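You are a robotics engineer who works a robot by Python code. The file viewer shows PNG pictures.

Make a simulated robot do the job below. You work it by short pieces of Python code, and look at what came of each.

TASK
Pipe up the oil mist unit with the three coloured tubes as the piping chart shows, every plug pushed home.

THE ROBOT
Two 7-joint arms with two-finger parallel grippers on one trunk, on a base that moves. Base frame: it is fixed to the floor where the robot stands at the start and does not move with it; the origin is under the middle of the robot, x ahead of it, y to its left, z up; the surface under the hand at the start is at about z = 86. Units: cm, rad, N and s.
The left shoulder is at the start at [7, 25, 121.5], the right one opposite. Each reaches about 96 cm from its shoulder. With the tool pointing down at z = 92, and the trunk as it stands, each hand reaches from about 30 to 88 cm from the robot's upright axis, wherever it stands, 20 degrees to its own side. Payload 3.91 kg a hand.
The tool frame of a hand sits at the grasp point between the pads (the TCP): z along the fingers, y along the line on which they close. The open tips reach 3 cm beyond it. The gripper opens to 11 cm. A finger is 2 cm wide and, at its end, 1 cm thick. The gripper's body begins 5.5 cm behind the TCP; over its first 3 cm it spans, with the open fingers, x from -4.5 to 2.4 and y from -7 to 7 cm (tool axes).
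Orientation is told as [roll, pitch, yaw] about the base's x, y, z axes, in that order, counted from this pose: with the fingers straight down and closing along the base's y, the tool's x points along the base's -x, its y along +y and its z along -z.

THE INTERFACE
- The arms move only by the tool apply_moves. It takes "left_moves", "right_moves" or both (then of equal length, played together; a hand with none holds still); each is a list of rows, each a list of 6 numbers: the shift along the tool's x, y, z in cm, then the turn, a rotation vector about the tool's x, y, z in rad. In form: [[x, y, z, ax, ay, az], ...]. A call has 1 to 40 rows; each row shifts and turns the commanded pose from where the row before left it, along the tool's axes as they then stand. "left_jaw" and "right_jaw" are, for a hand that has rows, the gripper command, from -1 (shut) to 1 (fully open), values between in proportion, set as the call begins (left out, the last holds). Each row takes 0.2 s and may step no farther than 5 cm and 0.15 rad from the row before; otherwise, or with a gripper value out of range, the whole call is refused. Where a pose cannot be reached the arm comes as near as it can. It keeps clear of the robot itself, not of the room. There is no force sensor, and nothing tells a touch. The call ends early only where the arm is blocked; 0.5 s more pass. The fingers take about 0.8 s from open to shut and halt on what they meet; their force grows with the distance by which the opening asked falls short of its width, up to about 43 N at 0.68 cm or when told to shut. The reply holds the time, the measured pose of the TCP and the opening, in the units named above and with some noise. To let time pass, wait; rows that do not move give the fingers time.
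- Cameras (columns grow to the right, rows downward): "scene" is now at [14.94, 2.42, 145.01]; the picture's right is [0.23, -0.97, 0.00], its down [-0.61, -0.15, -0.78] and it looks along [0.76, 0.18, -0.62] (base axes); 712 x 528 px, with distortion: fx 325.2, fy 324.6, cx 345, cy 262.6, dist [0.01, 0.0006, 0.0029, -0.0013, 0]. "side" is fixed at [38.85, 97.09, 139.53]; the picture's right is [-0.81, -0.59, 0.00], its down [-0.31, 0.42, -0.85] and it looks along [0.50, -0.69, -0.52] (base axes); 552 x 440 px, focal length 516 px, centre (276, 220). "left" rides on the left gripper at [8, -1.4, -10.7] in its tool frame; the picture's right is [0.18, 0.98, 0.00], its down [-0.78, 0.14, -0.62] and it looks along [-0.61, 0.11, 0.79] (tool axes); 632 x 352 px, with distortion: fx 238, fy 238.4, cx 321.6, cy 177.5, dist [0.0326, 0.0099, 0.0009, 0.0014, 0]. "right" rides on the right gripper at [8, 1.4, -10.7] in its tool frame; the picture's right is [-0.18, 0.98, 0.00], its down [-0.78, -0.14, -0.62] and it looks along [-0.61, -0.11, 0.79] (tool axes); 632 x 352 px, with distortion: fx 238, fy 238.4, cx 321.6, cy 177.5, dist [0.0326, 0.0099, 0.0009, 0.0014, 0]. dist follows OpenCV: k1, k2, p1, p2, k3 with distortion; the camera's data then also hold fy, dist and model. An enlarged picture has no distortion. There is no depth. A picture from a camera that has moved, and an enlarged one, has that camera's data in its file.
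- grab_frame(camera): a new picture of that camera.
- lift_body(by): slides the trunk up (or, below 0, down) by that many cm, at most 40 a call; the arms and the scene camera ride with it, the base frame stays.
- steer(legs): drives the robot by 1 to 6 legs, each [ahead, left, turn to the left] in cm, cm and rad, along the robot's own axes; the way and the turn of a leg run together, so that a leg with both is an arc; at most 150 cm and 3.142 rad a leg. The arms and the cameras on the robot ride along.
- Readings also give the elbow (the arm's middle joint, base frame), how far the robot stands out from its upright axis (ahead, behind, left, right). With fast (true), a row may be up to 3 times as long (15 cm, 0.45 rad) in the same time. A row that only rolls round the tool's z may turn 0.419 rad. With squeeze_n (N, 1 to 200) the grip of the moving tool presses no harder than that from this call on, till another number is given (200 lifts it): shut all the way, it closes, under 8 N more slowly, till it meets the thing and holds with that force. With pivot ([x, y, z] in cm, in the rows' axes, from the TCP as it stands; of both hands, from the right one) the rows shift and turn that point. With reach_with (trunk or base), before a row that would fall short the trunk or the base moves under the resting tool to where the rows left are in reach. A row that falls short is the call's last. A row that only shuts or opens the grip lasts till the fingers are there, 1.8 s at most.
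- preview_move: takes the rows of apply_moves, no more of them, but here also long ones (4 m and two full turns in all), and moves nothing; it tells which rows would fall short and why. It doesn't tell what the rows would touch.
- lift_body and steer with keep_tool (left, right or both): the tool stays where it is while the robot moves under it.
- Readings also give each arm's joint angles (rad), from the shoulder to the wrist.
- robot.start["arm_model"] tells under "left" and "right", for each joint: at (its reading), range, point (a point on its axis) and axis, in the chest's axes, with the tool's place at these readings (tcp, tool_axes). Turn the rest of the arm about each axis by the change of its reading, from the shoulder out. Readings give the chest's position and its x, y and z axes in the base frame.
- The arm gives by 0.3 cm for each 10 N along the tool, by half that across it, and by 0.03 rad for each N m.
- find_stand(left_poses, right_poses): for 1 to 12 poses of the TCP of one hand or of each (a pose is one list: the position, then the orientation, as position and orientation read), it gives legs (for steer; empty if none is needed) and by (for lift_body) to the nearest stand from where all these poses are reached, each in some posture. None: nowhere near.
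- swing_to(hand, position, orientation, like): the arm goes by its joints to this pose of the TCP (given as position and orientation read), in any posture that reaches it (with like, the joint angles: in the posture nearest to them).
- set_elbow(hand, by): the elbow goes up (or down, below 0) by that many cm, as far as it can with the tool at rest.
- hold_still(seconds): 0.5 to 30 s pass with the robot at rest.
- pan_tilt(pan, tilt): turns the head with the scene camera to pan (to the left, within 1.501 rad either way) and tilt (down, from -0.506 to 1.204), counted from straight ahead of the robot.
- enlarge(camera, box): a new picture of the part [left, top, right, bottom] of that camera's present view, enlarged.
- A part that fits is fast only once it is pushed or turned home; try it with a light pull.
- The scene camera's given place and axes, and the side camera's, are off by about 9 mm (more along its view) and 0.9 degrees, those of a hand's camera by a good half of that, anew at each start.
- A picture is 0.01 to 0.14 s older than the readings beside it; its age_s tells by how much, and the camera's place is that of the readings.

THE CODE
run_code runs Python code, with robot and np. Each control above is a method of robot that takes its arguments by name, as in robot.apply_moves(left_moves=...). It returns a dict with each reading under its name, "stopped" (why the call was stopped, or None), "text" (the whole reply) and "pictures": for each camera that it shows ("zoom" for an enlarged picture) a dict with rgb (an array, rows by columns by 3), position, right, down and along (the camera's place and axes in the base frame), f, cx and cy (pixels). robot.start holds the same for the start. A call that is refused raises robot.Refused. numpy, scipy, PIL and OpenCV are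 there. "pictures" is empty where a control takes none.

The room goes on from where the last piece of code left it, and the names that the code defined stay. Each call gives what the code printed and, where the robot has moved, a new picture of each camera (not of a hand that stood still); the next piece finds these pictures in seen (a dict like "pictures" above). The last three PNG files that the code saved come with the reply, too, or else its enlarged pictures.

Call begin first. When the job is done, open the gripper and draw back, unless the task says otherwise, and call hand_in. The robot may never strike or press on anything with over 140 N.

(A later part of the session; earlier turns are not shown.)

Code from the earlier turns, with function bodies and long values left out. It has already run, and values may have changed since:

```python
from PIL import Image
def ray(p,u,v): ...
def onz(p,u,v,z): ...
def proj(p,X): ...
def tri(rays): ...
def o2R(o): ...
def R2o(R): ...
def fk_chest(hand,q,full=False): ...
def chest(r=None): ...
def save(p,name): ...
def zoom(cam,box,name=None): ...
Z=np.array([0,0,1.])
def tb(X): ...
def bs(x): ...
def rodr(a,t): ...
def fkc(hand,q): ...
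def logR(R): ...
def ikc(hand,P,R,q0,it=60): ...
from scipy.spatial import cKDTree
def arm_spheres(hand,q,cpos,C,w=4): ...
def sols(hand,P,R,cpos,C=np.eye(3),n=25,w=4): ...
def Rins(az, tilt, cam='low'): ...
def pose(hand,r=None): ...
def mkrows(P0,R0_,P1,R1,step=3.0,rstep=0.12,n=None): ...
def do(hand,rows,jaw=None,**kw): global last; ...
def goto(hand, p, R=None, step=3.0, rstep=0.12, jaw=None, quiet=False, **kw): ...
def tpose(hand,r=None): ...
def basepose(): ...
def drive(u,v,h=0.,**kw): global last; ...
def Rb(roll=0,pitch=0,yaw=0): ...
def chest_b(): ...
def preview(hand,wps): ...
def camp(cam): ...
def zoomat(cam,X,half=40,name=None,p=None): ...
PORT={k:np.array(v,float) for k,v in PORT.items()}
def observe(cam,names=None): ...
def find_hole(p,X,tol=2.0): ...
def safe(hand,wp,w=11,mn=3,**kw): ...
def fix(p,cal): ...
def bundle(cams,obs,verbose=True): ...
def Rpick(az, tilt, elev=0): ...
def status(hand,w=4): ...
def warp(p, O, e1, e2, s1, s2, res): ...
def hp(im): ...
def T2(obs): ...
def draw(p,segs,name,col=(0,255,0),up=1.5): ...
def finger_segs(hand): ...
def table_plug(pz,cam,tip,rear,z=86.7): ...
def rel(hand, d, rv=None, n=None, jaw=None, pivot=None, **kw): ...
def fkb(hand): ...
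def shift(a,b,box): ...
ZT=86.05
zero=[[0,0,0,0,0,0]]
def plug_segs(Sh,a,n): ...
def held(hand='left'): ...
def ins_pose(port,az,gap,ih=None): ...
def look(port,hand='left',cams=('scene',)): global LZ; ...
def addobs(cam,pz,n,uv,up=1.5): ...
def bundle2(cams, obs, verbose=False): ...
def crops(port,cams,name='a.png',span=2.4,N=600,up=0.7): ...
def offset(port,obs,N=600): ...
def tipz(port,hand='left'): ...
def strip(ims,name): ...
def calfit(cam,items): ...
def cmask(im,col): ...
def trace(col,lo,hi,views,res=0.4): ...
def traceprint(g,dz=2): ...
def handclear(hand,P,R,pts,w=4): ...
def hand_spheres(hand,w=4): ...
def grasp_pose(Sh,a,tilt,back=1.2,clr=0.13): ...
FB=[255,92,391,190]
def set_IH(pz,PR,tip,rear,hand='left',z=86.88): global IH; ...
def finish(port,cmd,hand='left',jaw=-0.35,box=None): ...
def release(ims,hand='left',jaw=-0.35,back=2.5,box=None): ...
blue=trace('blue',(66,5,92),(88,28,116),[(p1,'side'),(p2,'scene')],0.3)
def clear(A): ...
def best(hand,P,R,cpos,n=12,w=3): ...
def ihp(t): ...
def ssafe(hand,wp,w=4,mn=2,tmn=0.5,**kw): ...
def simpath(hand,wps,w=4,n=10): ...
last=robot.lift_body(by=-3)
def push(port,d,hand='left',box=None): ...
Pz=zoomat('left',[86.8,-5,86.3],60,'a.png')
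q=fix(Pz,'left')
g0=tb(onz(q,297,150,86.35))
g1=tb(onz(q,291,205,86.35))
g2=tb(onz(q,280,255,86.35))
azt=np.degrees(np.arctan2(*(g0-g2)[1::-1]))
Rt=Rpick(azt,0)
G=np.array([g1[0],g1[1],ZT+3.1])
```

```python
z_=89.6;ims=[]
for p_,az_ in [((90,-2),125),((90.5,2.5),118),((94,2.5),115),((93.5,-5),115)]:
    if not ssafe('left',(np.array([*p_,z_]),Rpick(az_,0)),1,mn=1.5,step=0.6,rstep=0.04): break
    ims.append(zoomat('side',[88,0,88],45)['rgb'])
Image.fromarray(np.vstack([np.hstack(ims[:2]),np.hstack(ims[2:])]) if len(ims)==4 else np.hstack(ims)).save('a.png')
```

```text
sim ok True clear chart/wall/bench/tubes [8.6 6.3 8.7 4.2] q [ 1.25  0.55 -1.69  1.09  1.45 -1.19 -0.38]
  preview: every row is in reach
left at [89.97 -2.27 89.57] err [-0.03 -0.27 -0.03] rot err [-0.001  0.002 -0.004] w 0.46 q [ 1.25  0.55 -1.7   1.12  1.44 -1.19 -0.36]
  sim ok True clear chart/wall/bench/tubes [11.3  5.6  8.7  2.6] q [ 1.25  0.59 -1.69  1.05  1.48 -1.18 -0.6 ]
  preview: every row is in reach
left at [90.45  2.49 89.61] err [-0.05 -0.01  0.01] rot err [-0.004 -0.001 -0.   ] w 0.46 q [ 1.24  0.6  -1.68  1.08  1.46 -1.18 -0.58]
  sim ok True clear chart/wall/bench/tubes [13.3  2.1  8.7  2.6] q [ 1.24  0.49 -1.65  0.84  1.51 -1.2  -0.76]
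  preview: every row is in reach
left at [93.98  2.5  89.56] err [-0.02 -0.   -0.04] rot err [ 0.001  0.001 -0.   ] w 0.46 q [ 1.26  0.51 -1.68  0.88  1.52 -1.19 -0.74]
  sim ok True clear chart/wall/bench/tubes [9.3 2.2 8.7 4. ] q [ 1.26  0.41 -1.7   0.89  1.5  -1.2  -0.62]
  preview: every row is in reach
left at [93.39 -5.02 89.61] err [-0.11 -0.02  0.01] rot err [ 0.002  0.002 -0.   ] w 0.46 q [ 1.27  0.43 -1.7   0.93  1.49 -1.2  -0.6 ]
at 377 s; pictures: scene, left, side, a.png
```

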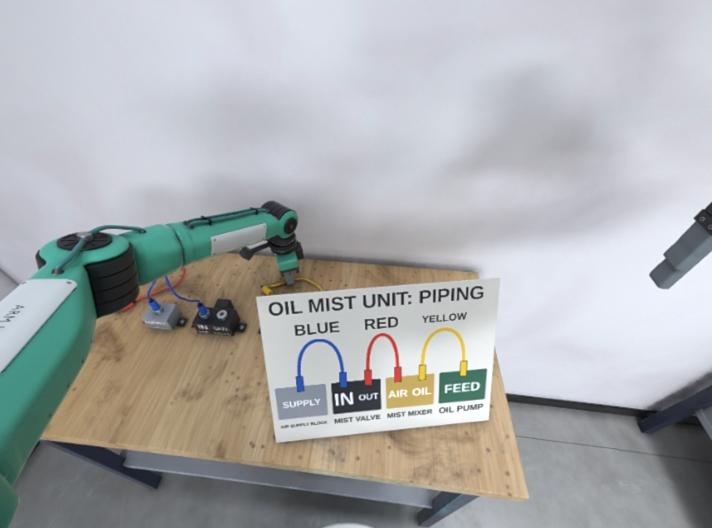

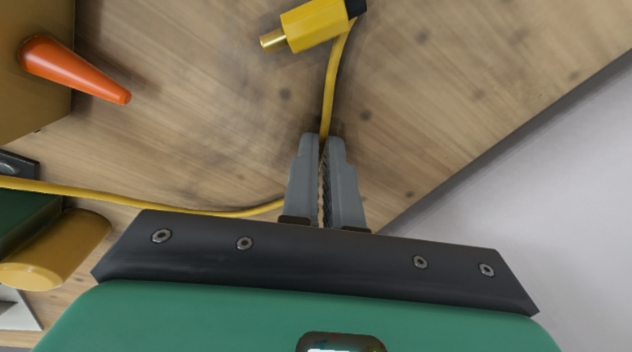

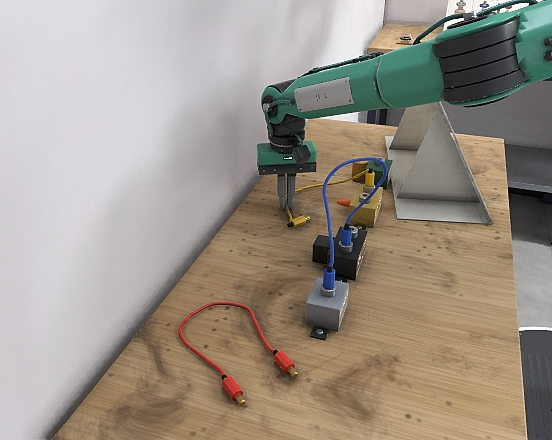

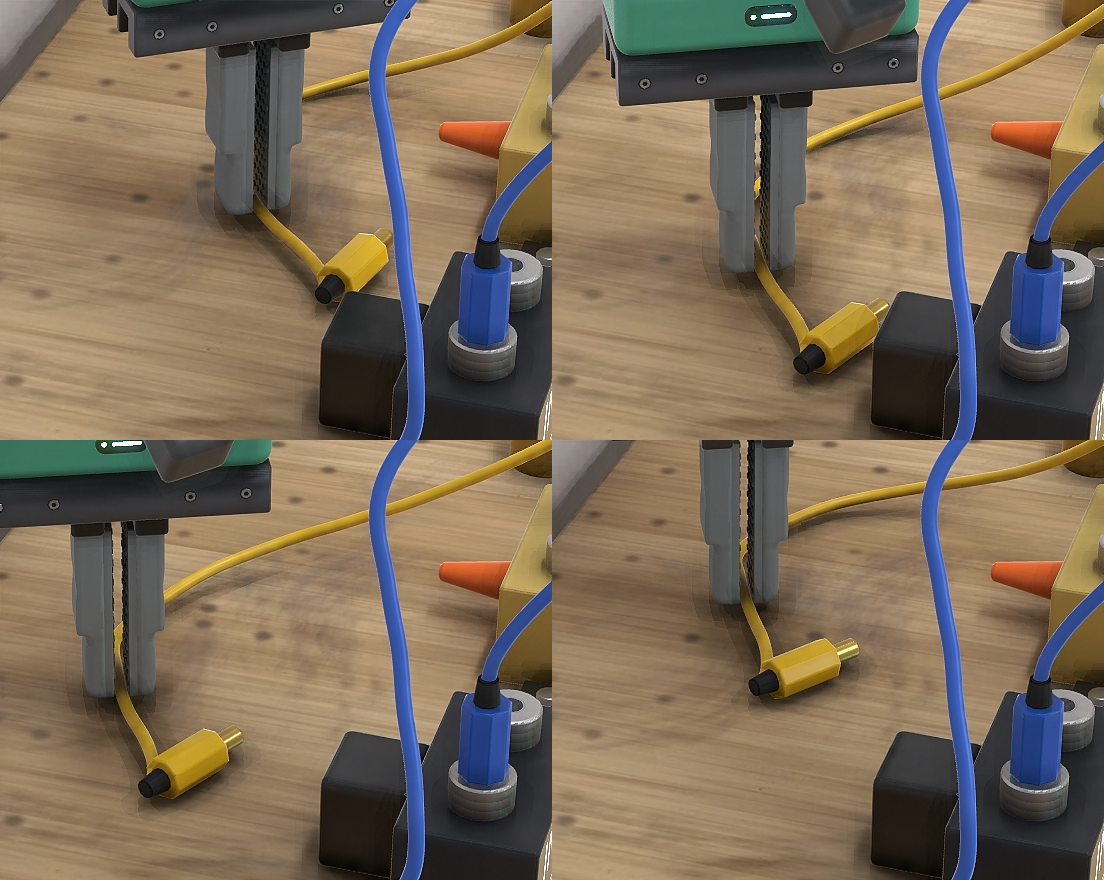

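```python
ssafe('left',(np.array([94,-3,95]),Rpick(115,0)),1,mn=1.2,step=0.5);zoomat('side',[90,0,91],45,'a.png')
ssafe('left',(np.array([94.5,0,100]),Rpick(115,0)),1,mn=1.2,step=0.5);last=robot.hold_still(seconds=2);zoomat('side',[90,0,93],45,'b.png')
```

```text
sim ok True clear chart/wall/bench/tubes [9.6 2.1 9.3 6.7] q [ 1.33  0.47 -1.69  0.97  1.52 -1.27 -0.62]
  preview: every row is in reach
left at [94.09 -2.9  95.02] err [0.09 0.1  0.02] rot err [0.002 0.002 0.007] w 0.46 q [ 1.33  0.49 -1.67  1.    1.5  -1.28 -0.62]
  sim ok True clear chart/wall/bench/tubes [12.9  1.6 14.6  8.6] q [ 1.39  0.54 -1.65  1.01  1.53 -1.34 -0.66]
  preview: every row is in reach
left at [94.51 -0.1  99.99] err [ 0.01 -0.1  -0.01] rot err [ 0.001  0.001 -0.001] w 0.46 q [ 1.4   0.55 -1.66  1.04  1.54 -1.34 -0.63]
at 385 s; pictures: scene, left, side, a.png, b.png
```

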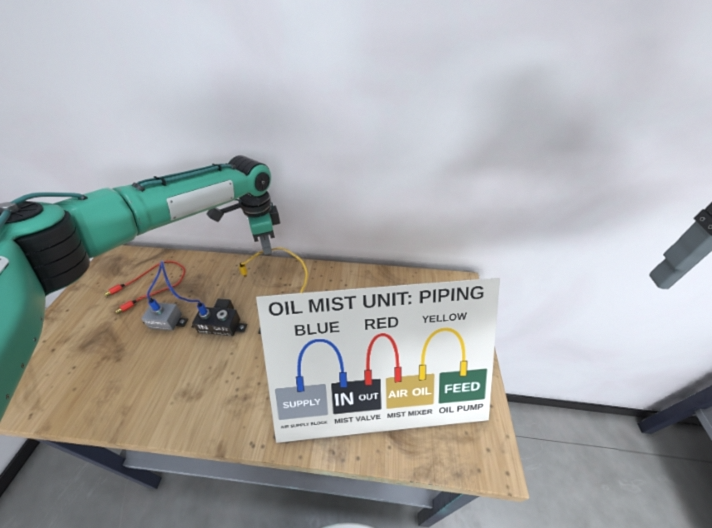

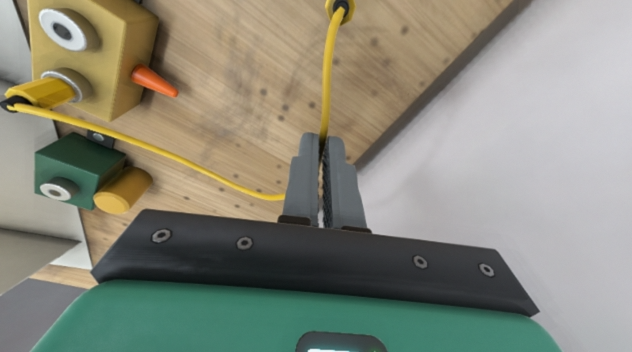

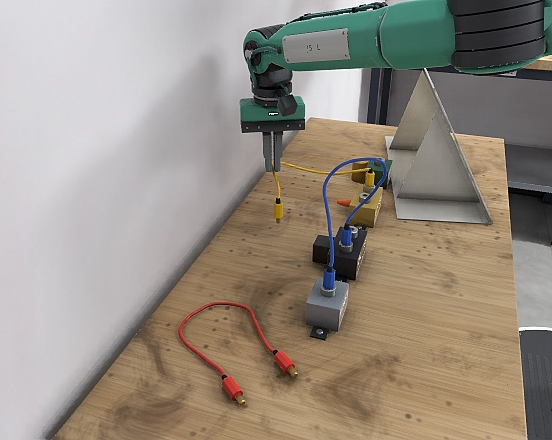

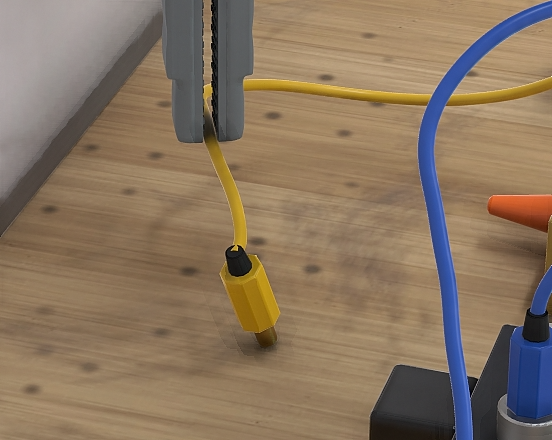

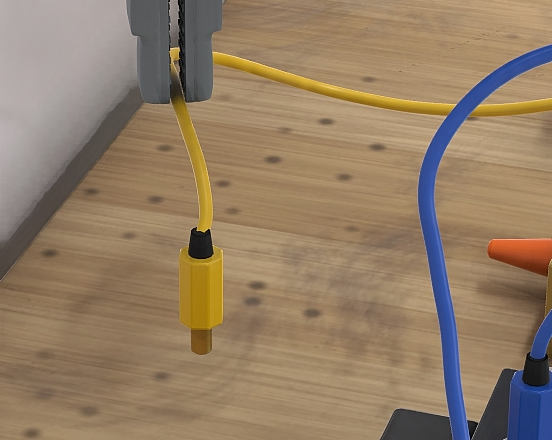

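```python
print('tip',T2([(seen['scene'],'scene',(246,279)),(seen['side'],'side',(278,222))]))
Rq=Rpick(115,0);ims=[]
for p_ in [(94.5,0,96),(93.8,-1.2,94.8),(92.3,-3.6,92.5),(91.3,-5.3,89.5)]:
    goto('left',np.array(p_),Rq,step=0.35,quiet=True);ims.append(zoomat('side',[90,2,89],40)['rgb'])
Image.fromarray(np.vstack([np.hstack(ims[:2]),np.hstack(ims[2:])])).save('a.png')
```

```text
tip (array([91.04,  6.12, 89.67]), [0.32, 0.32])
at 395 s; pictures: scene, left, side, a.png
```

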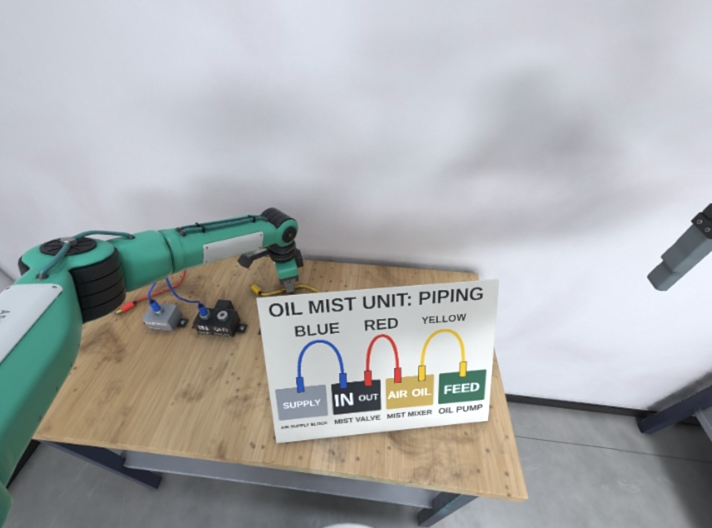

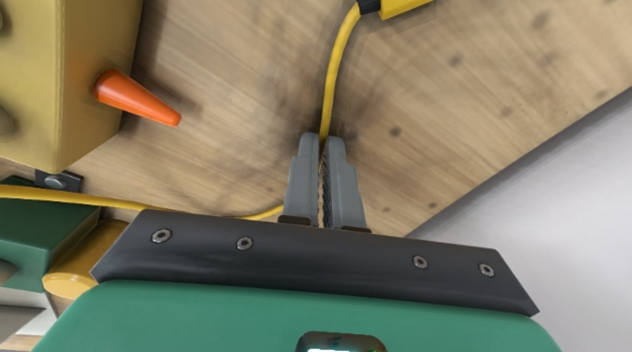

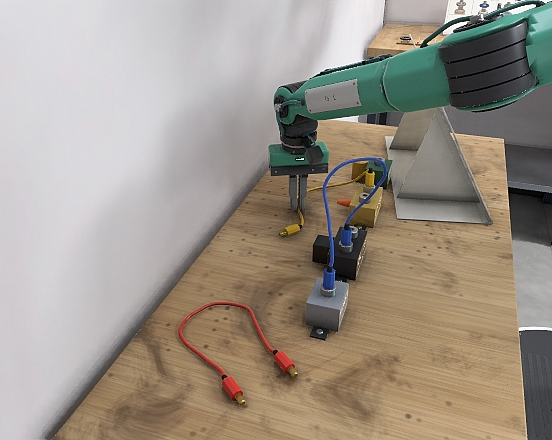

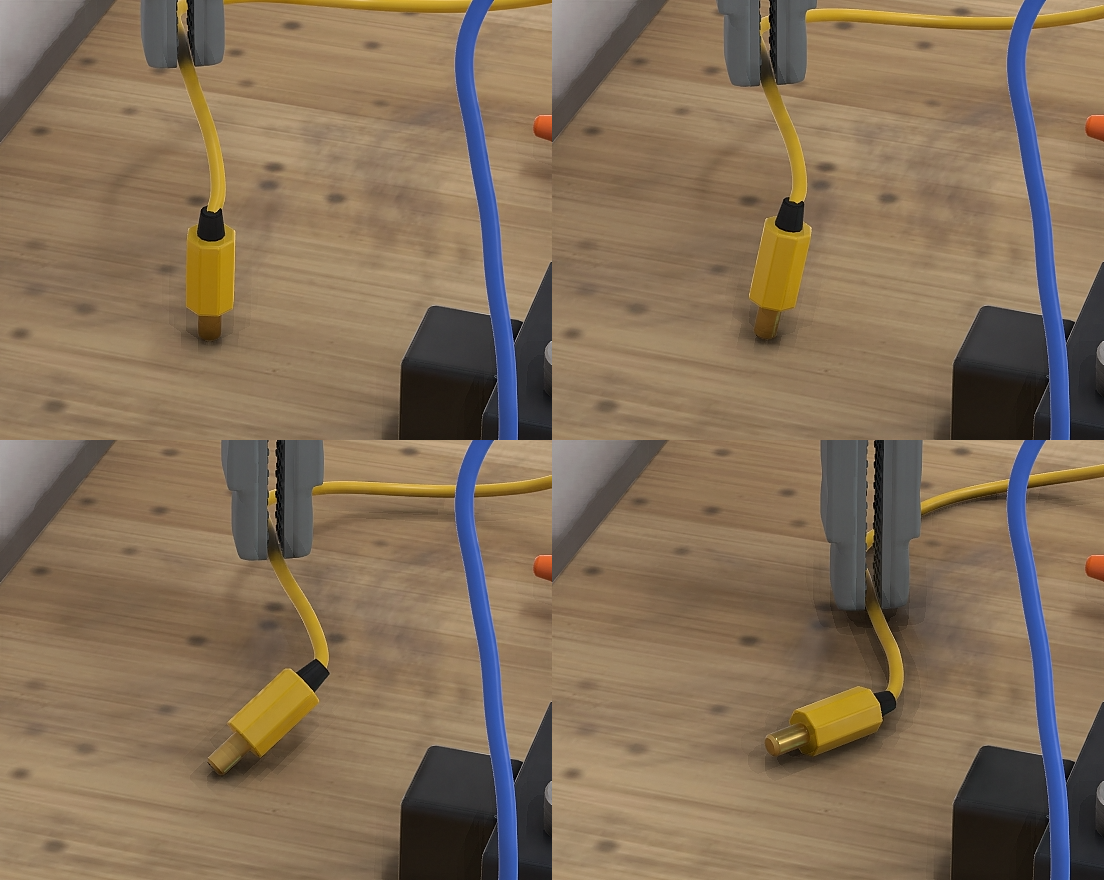

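```python
rel('left',[0,0,-0.3])
do('left',zero*3,jaw=-0.85);do('left',zero*3,jaw=-0.65)
rel('left',[0,0,7]);last=robot.hold_still(seconds=1)
ssafe('left',(np.array([89,1,99]),Rpick(70,15)),step=1.5,jaw=-0.35)
zoomat('side',[88,-3,89],50,'a.png')
```

```text
sim ok True clear chart/wall/bench/tubes [11.8  5.  15.6  9.6] q [ 1.46  0.63 -1.83  1.35  1.3  -1.34 -1.12]
  preview: every row is in reach
left at [88.83  0.97 98.96] err [-0.17 -0.03 -0.04] rot err [-0.001  0.004  0.006] w 3.58 q [ 1.47  0.64 -1.84  1.38  1.3  -1.33 -1.1 ]
at 402 s; pictures: scene, left, side, a.png
```

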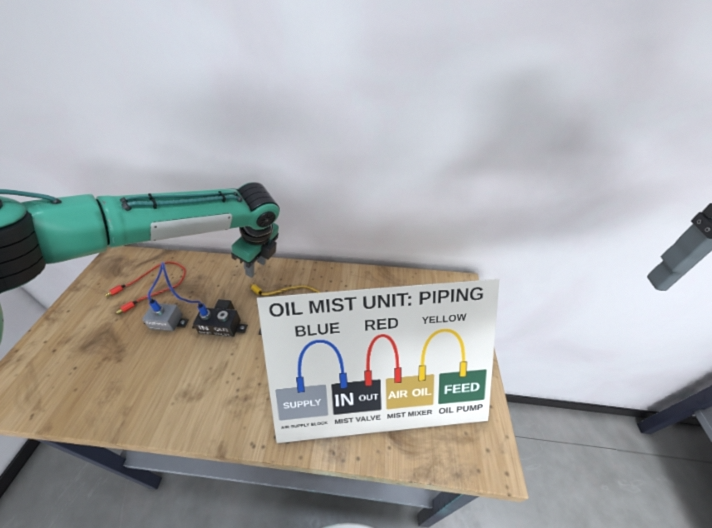

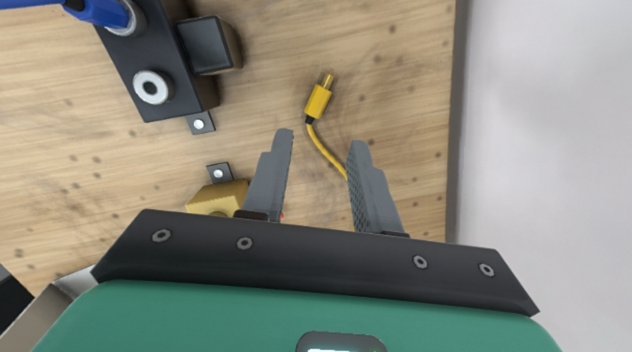

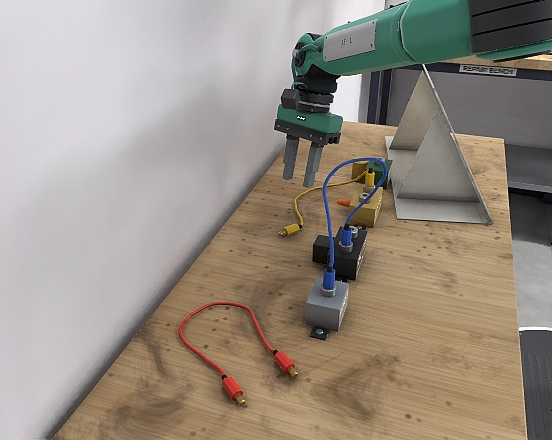

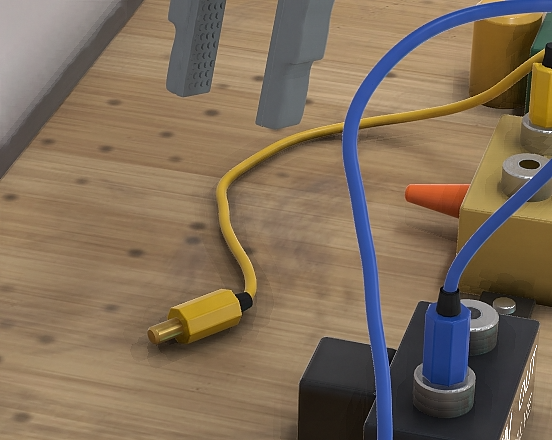

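```python
def plugpts(port): return np.array([PORT[port]+Z*z+0.85*np.array([np.cos(t),np.sin(t),0]) for z in np.linspace(0,3.6,6) for t in np.linspace(0,6.28,9)])
TUBES=[blue[::3],plugpts('OIL')];tubeT=cKDTree(np.vstack(TUBES))
Sh,a=table_plug(seen['left'],'left',(331,73),(309,122),86.88)
G,RG=grasp_pose(Sh,a,35)
simpath('left',[(G+Z*3.3,RG),(G,RG)])
ssafe('left',(G+Z*3.3,RG),step=1.5,jaw=-0.35);status('left')
Pz=zoomat('left',Sh-a,45,'a.png')
```

```text
length 4.96 shoulder [90.46  4.74 86.88] az 54.3
  sim ok True clear chart/wall/bench/tubes [6.3 8.2 8.6 6.7] q [ 1.41  0.58 -2.03  1.41  0.89 -1.25 -1.05]
  sim ok True clear chart/wall/bench/tubes [6.2 9.9 5.3 4.5] q [ 1.36  0.55 -2.04  1.35  0.86 -1.21 -1.03]
  sim ok True clear chart/wall/bench/tubes [6.3 8.2 8.6 6.7] q [ 1.41  0.58 -2.03  1.41  0.89 -1.25 -1.05]
  preview: every row is in reach
left at [88.97  2.34 92.56] err [ 0.19 -0.08  0.05] rot err [ 0.002  0.002 -0.005] w 3.58 q [ 1.41  0.58 -2.01  1.42  0.88 -1.26 -1.04]
left clear chart/wall/bench [6.2 9.9 9.  6.8] elbow [ 60.7  16.6 127.6] chest [ 20.7 -29.1 134. ] q [ 1.41  0.58 -2.01  1.42  0.88 -1.26 -1.04]
at 403 s; pictures: scene, left, side, a.png
```

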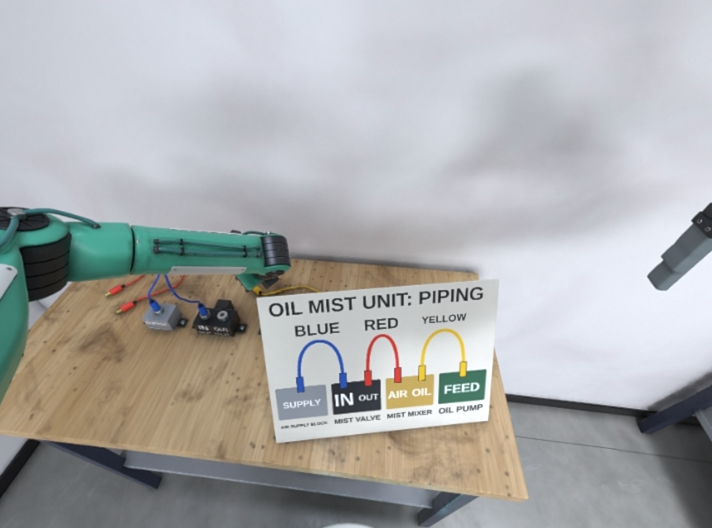

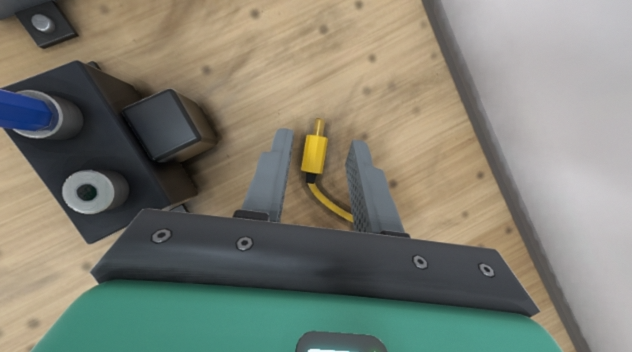

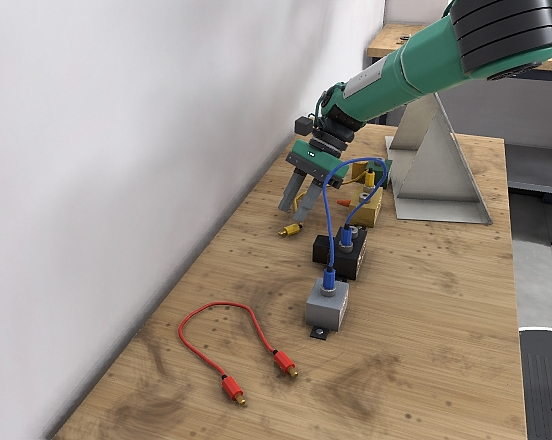

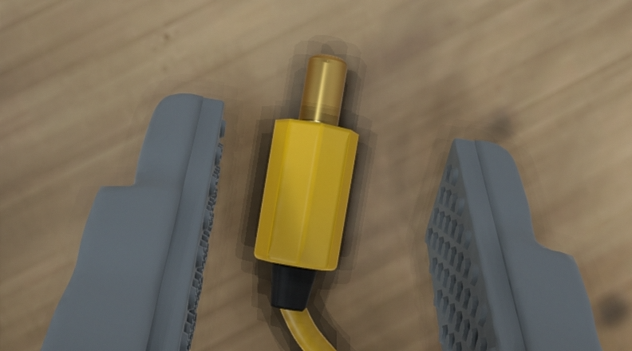

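```python
Sh,a=table_plug(Pz,'left',(328,56),(288,307),86.88)
G,RG=grasp_pose(Sh,a,35,back=1.2,clr=0.08)
goto('left',G,RG,step=0.8);status('left')
do('left',zero*2,jaw=-0.55);do('left',zero*4,jaw=-1);print(last['left_width'],tpose('left')[0].round(2))
B0=zoom('left',FB,'a.png');PB0=tpose('left')
rel('left',[0,-1,5]);print(last['left_width'])
B1=zoom('left',FB,'b.png')
```

```text
length 5.07 shoulder [90.33  4.75 86.88] az 53.8
left at [88.42  2.49 89.14] err [-0.23  0.05 -0.02] rot err [ 0.001  0.    -0.003] w 3.58 q [ 1.36  0.56 -2.04  1.38  0.86 -1.22 -1.02]
left clear chart/wall/bench [ 6.  10.4  5.7  4.6] elbow [ 60.7  16.2 126. ] chest [ 20.7 -29.2 134. ] q [ 1.36  0.56 -2.04  1.38  0.86 -1.22 -1.02]
1.56 [88.49  2.51 88.98]
1.56
at 408 s; pictures: scene, left, side, a.png, b.png
```

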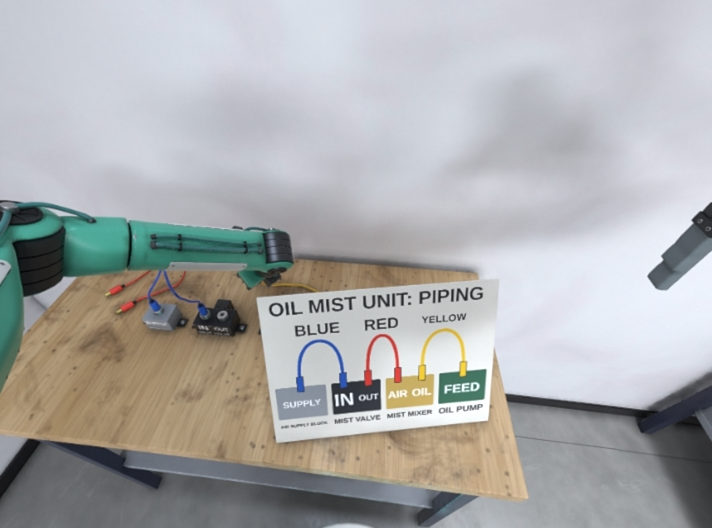

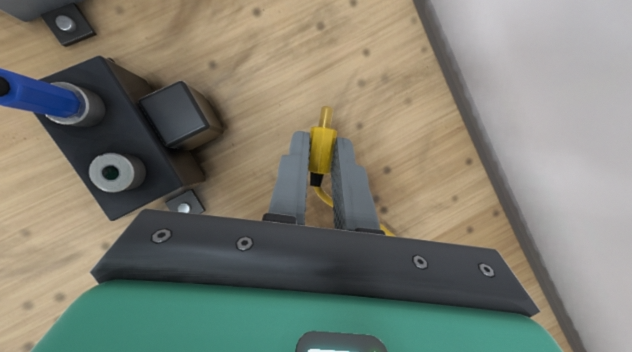

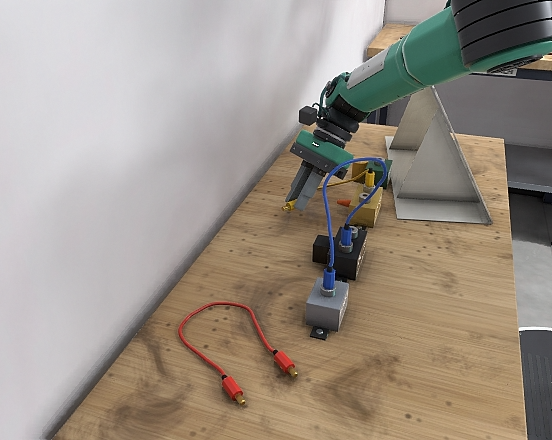

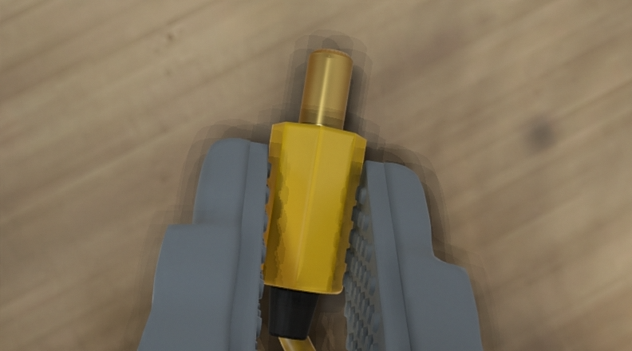

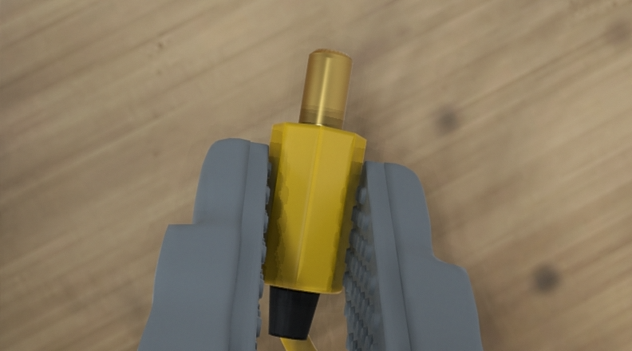

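```python
set_IH(B0,PB0,(331,50),(288,336))
az=42
wps=[(np.array([88,-6,104]),Rpick(48,35,-25)),(np.array([85,-17,105]),Rpick(az,35,-60)),(np.array([81.5,-21,102]),Rpick(az,35,-82)),ins_pose('FEED',az,2.0),ins_pose('FEED',az,-1.4)]
simpath('left',wps,2);preview('left',wps[:4])
for i,wp in enumerate(wps[:2]):
    if not ssafe('left',wp,2,step=0.8,rstep=0.05): break
    zoomat('side',[86,-12,95],60,'ab'[i]+'.png')
status('left')
```

```text
len 5.12 tip [ 2.35 -0.09  4.19] axis [0.821 0.002 0.57 ]
  sim ok True clear chart/wall/bench/tubes [ 6.2  8.6 11.5  7.1] q [ 1.53  0.61 -1.81  1.46  1.39 -1.33 -1.41]
  sim ok True clear chart/wall/bench/tubes [12.1  5.7 22.8  8.9] q [ 1.41  0.46 -1.6   1.22  1.91 -1.47 -1.71]
  sim ok True clear chart/wall/bench/tubes [ 7.8  5.2 15.1  9.8] q [ 1.25  0.4  -1.51  1.09  2.15 -1.54 -1.81]
  sim ok True clear chart/wall/bench/tubes [5.7 5.3 9.  5.4] q [ 1.16  0.39 -1.49  1.03  2.22 -1.57 -1.89]
  sim ok True clear chart/wall/bench/tubes [4.8 6.3 5.6 3.1] q [ 1.12  0.36 -1.5   0.95  2.2  -1.56 -1.95]
  preview: every row is in reach
  sim ok True clear chart/wall/bench/tubes [ 6.2  8.6 11.5  7.1] q [ 1.53  0.61 -1.81  1.46  1.39 -1.33 -1.41]
  preview: every row is in reach
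left at [ 87.92  -5.96 103.94] err [-0.08  0.04 -0.06] rot err [-0.003  0.007  0.003] w 1.55 q [ 1.57  0.61 -1.84  1.49  1.4  -1.33 -1.39]
  sim ok True clear chart/wall/bench/tubes [12.2  5.7 22.7  8.9] q [ 1.43  0.46 -1.63  1.22  1.93 -1.46 -1.7 ]
  preview: every row is in reach
left at [ 85.1  -16.91 104.97] err [ 0.1   0.09 -0.03] rot err [-0.    -0.004  0.   ] w 1.55 q [ 1.42  0.47 -1.61  1.24  1.91 -1.47 -1.7 ]
left clear chart/wall/bench [11.9  6.1 23.6  9.7] elbow [ 63.1  12.4 128. ] chest [ 20.5 -29.2 133.9] q [ 1.42  0.47 -1.61  1.24  1.91 -1.47 -1.7 ]
at 415 s; pictures: scene, left, side, a.png, b.png
```

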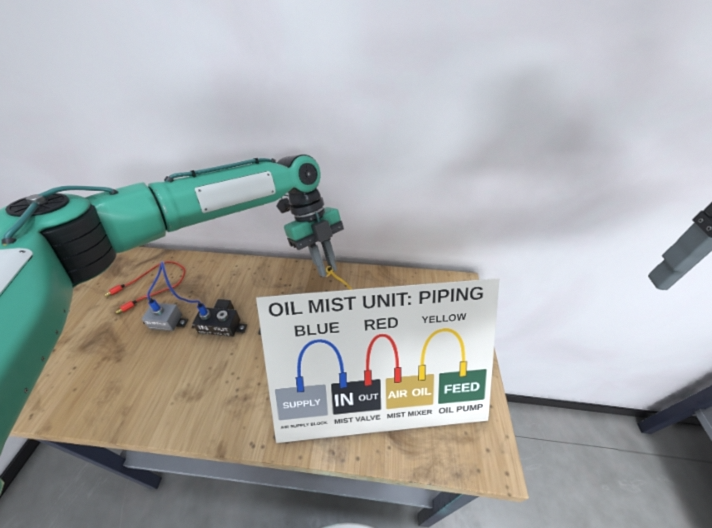

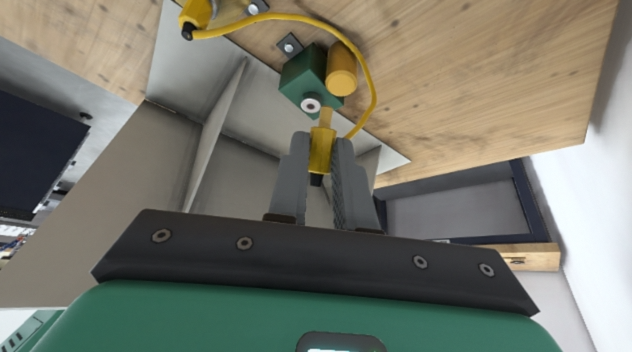

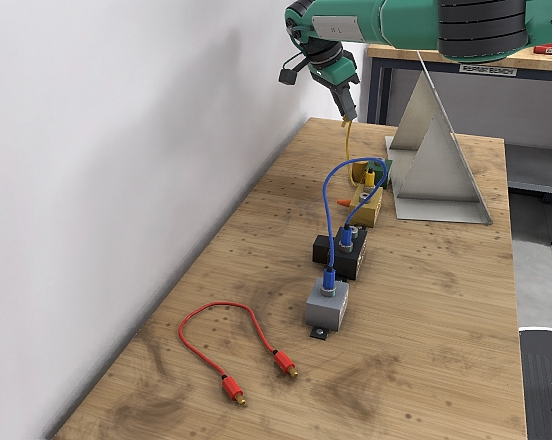

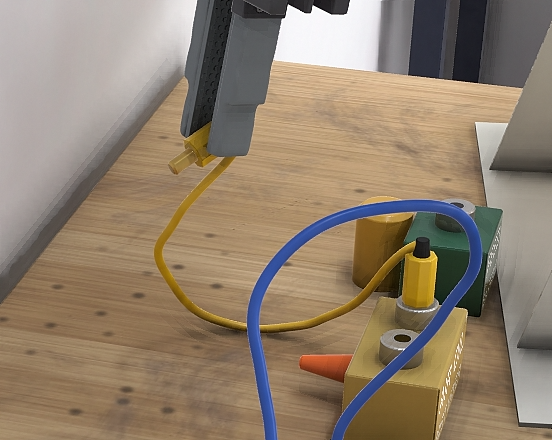

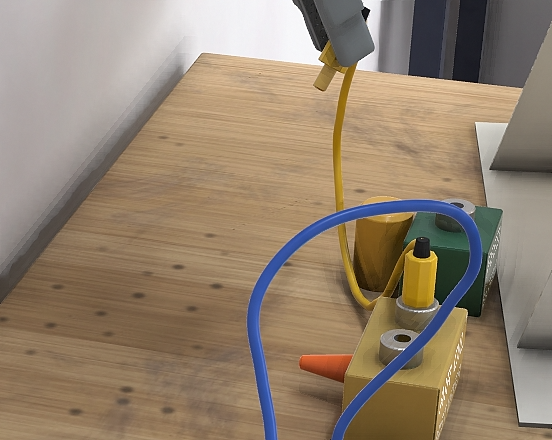

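```python
for wp in wps[2:4]:
    if not ssafe('left',wp,2,step=0.6,rstep=0.05): break
status('left')
goto('left',*ins_pose('FEED',az,0.7),step=0.6);status('left')
look('FEED',cams=('side',));crops('FEED',['left','side'],'a.png')
```

```text
sim ok True clear chart/wall/bench/tubes [ 7.7  5.1 15.1  9.9] q [ 1.26  0.4  -1.51  1.08  2.16 -1.55 -1.82]
  preview: every row is in reach
left at [ 81.48 -21.06 101.95] err [-0.02 -0.06 -0.05] rot err [-0.005 -0.004  0.004] w 1.55 q [ 1.26  0.41 -1.52  1.11  2.15 -1.54 -1.8 ]
  sim ok True clear chart/wall/bench/tubes [5.6 5.3 9.  5.4] q [ 1.16  0.39 -1.5   1.03  2.23 -1.57 -1.89]
  preview: every row is in reach
left at [ 79.26 -21.3   98.21] err [-0.04 -0.1   0.19] rot err [ 0.002  0.004 -0.006] w 1.55 q [ 1.17  0.41 -1.5   1.07  2.23 -1.54 -1.87]
left clear chart/wall/bench [5.9 6.7 9.4 5.6] elbow [ 61.5   9.8 119.2] chest [ 20.7 -29.2 133.8] q [ 1.17  0.41 -1.5   1.07  2.23 -1.54 -1.87]
left at [ 79.28 -21.19  96.7 ] err [-0.01  0.01 -0.02] rot err [0.001 0.001 0.004] w 1.55 q [ 1.15  0.39 -1.5   1.03  2.22 -1.55 -1.9 ]
left clear chart/wall/bench [5.4 6.6 8.  4.5] elbow [ 61.2   9.6 118.8] chest [ 20.7 -29.2 133.8] q [ 1.15  0.39 -1.5   1.03  2.22 -1.55 -1.9 ]
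tip - port [-0.02  0.01  0.68] axis [ 0.    -0.001 -1.   ]
at 421 s; pictures: scene, left, side, b.png, a.png
```

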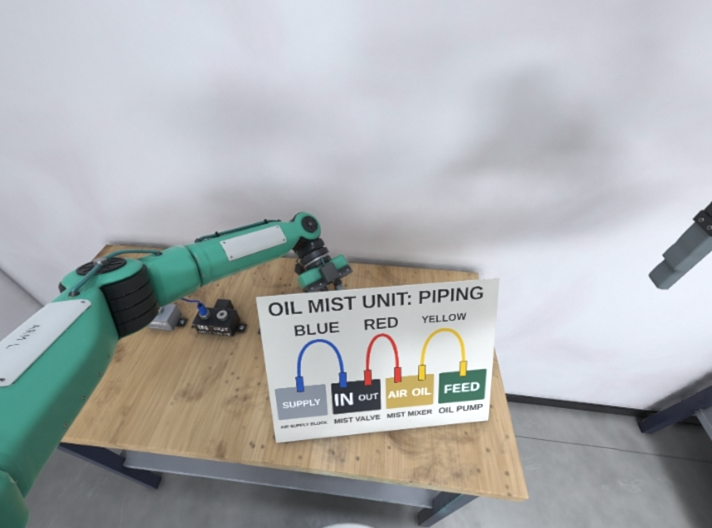

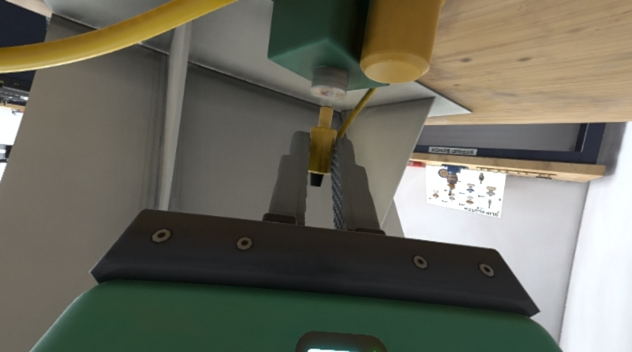

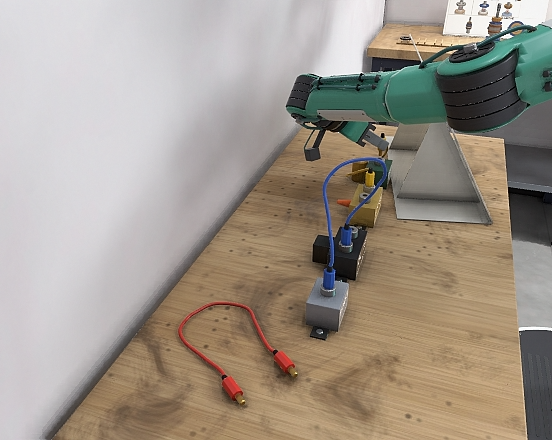

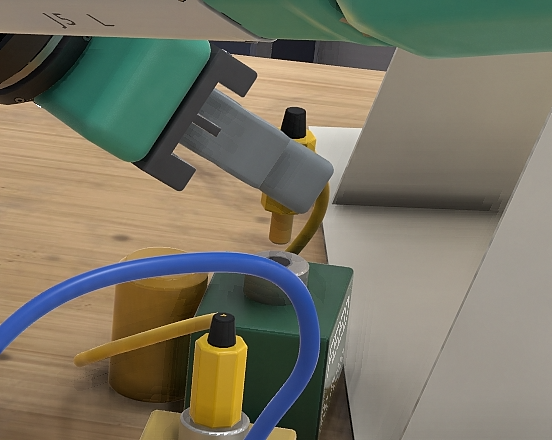

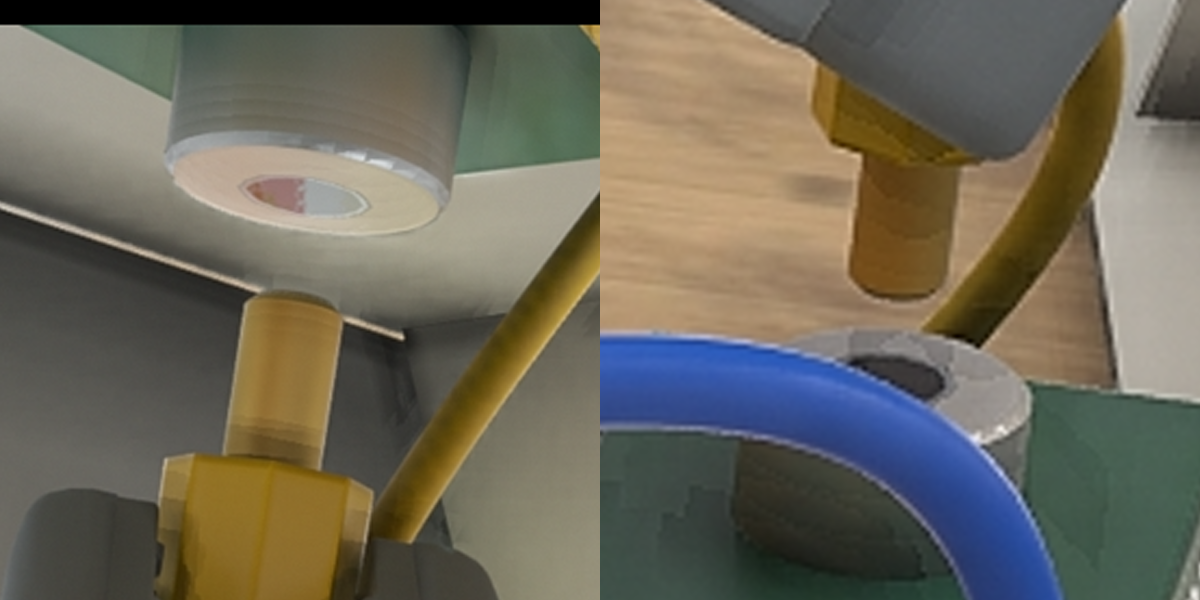

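```python
d=offset('FEED',{'left':((304,196),(294,301)),'side':((889,378),(898,283))})
rel('left',[-d[0],-d[1],-(d[2]-0.25)],n=3)
look('FEED',cams=('side',));crops('FEED',['left','side'],'a.png')
```

```text
tip - hole [ 0.01 -0.04  0.82] [0.01, 0.01]
tip - port [-0.05  0.13  0.13] axis [ 0.001 -0.002 -1.   ]
at 422 s; pictures: scene, left, side, b.png, a.png
```

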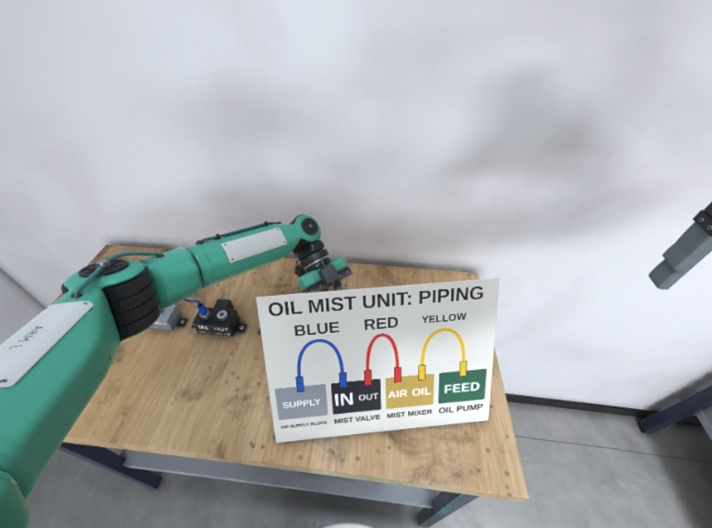

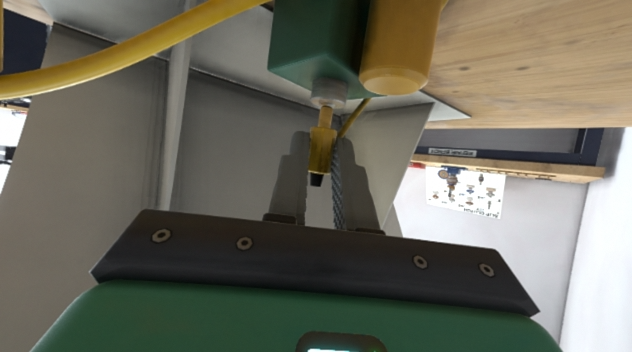

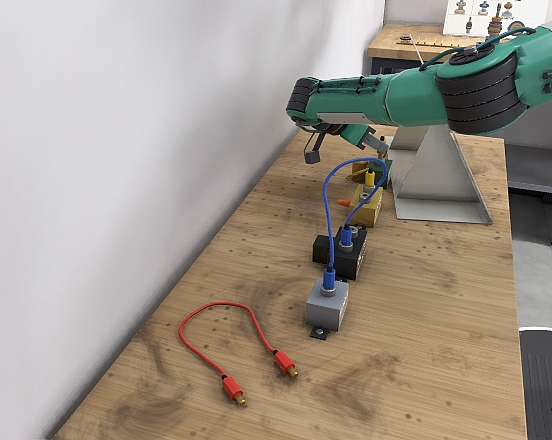

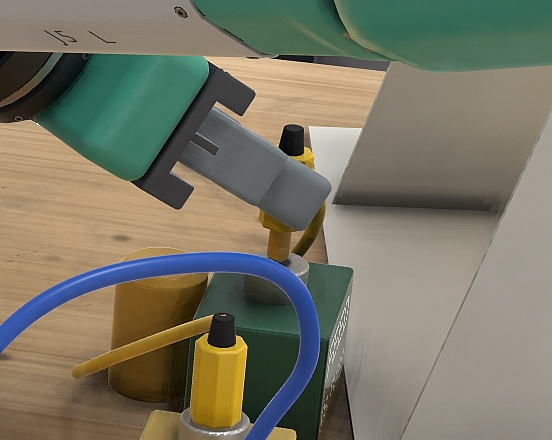

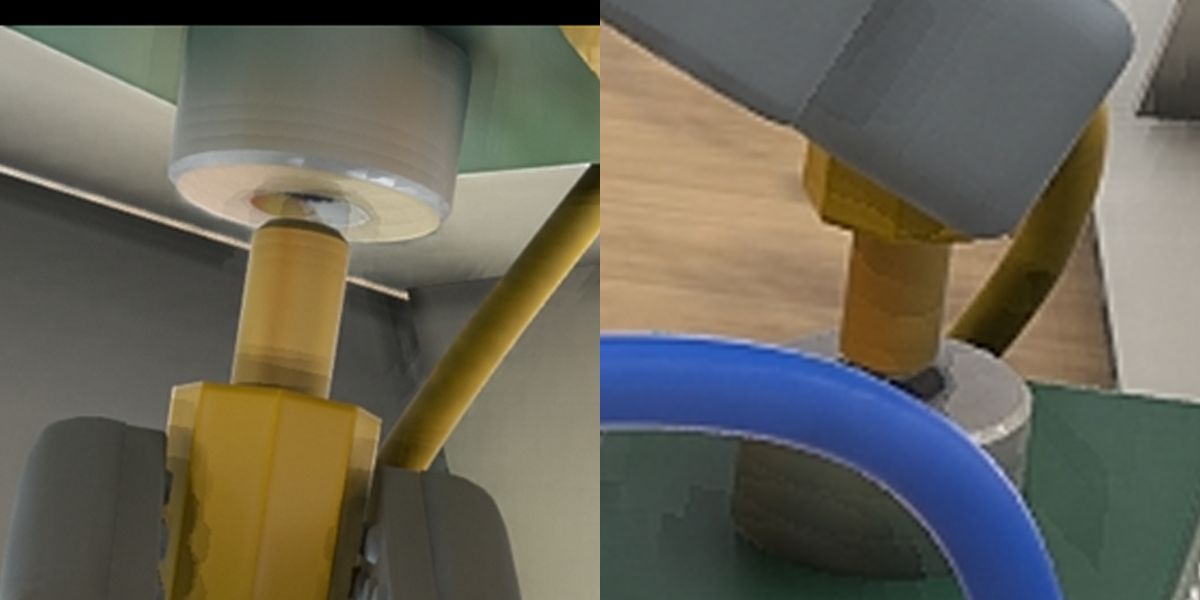

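```python
d=offset('FEED',{'left':((309,210),(302,229)),'side':((889,378),(889,360))})
push('FEED',d);zoomat('side',PORT['FEED']+Z*2,37,'b.png')
```

```text
tip - hole [0.01 0.05 0.17] [0.01, 0.01]
[ 0.03  0.06 -0.57] 1.55
[-0.03  0.11 -0.83] 1.55
[-0.09  0.06 -1.15] 1.55
[ 0.06  0.08 -1.55] 1.55
at 426 s; pictures: scene, left, side, a.png, b.png
```

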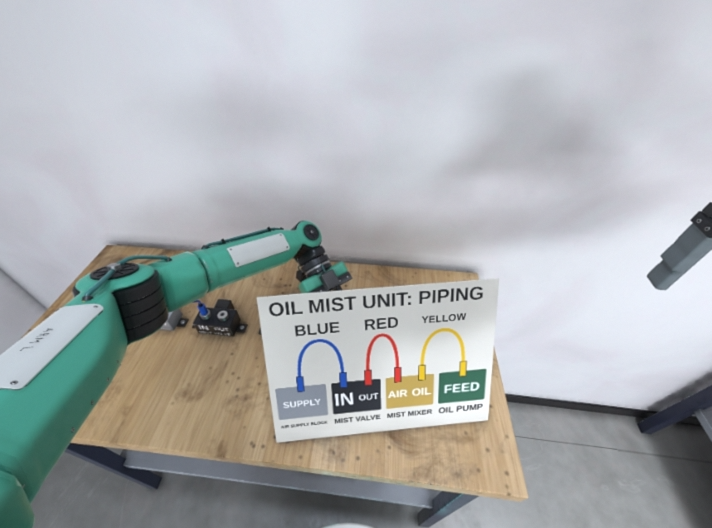

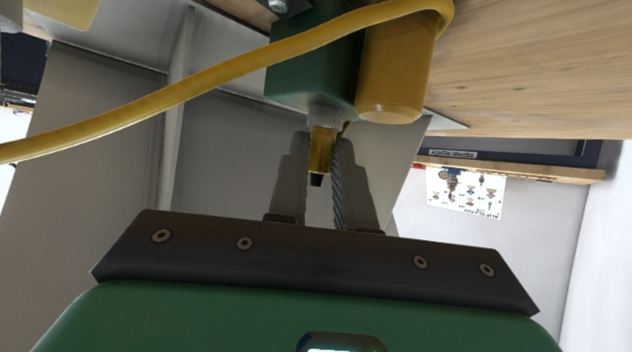

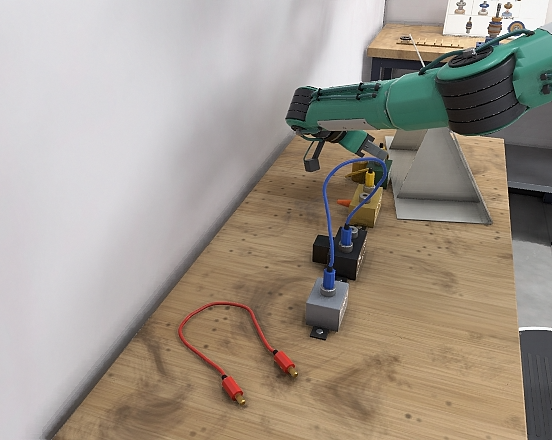

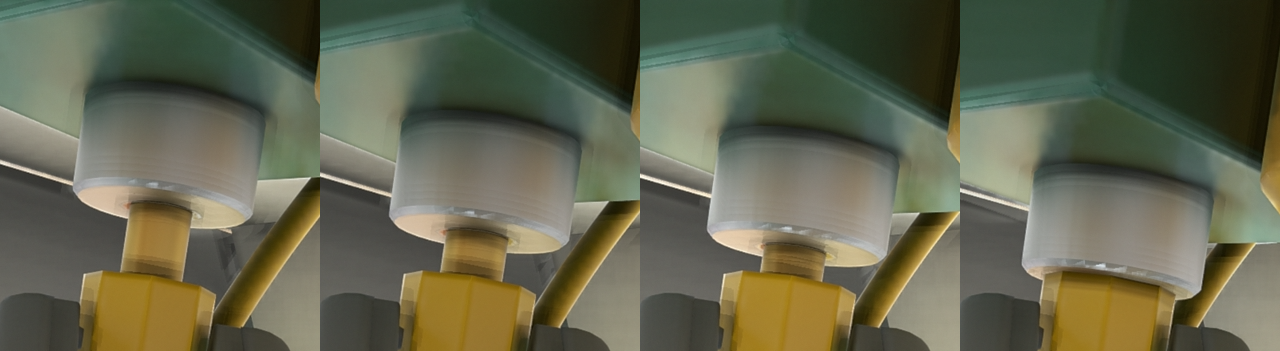

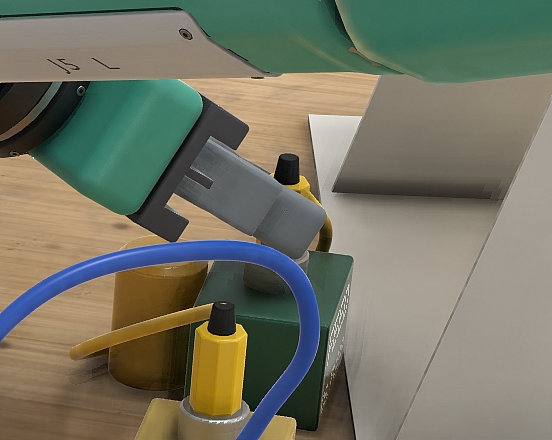

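```python
ims=finish('FEED',-1.9);h=release(ims,back=2.0)
rel('left',h*1+Z*6)
for wp in [(np.array([84,-16,108]),Rins(50,20))]:
    ssafe('left',wp,step=1.5)
zoomat('left',[80,-18,92],90,'b.png')
```

```text
-2.2 [ 0.05  0.07 -1.55] 1.55
-1.15 [ 0.07  0.08 -1.53] 1.55
-1.45 [ 0.07  0.1  -1.54] 1.55
  sim ok True clear chart/wall/bench/tubes [ 8.4  4.4 13.3  7.8] q [ 1.48  0.54 -1.63  1.37  1.86 -1.41 -1.48]
  preview: every row is in reach
left at [ 83.99 -15.97 108.09] err [-0.01  0.03  0.09] rot err [ 0.     0.003 -0.002] w 3.52 q [ 1.48  0.55 -1.63  1.4   1.85 -1.4  -1.47]
at 435 s; pictures: scene, left, side, a.png, b.png
```

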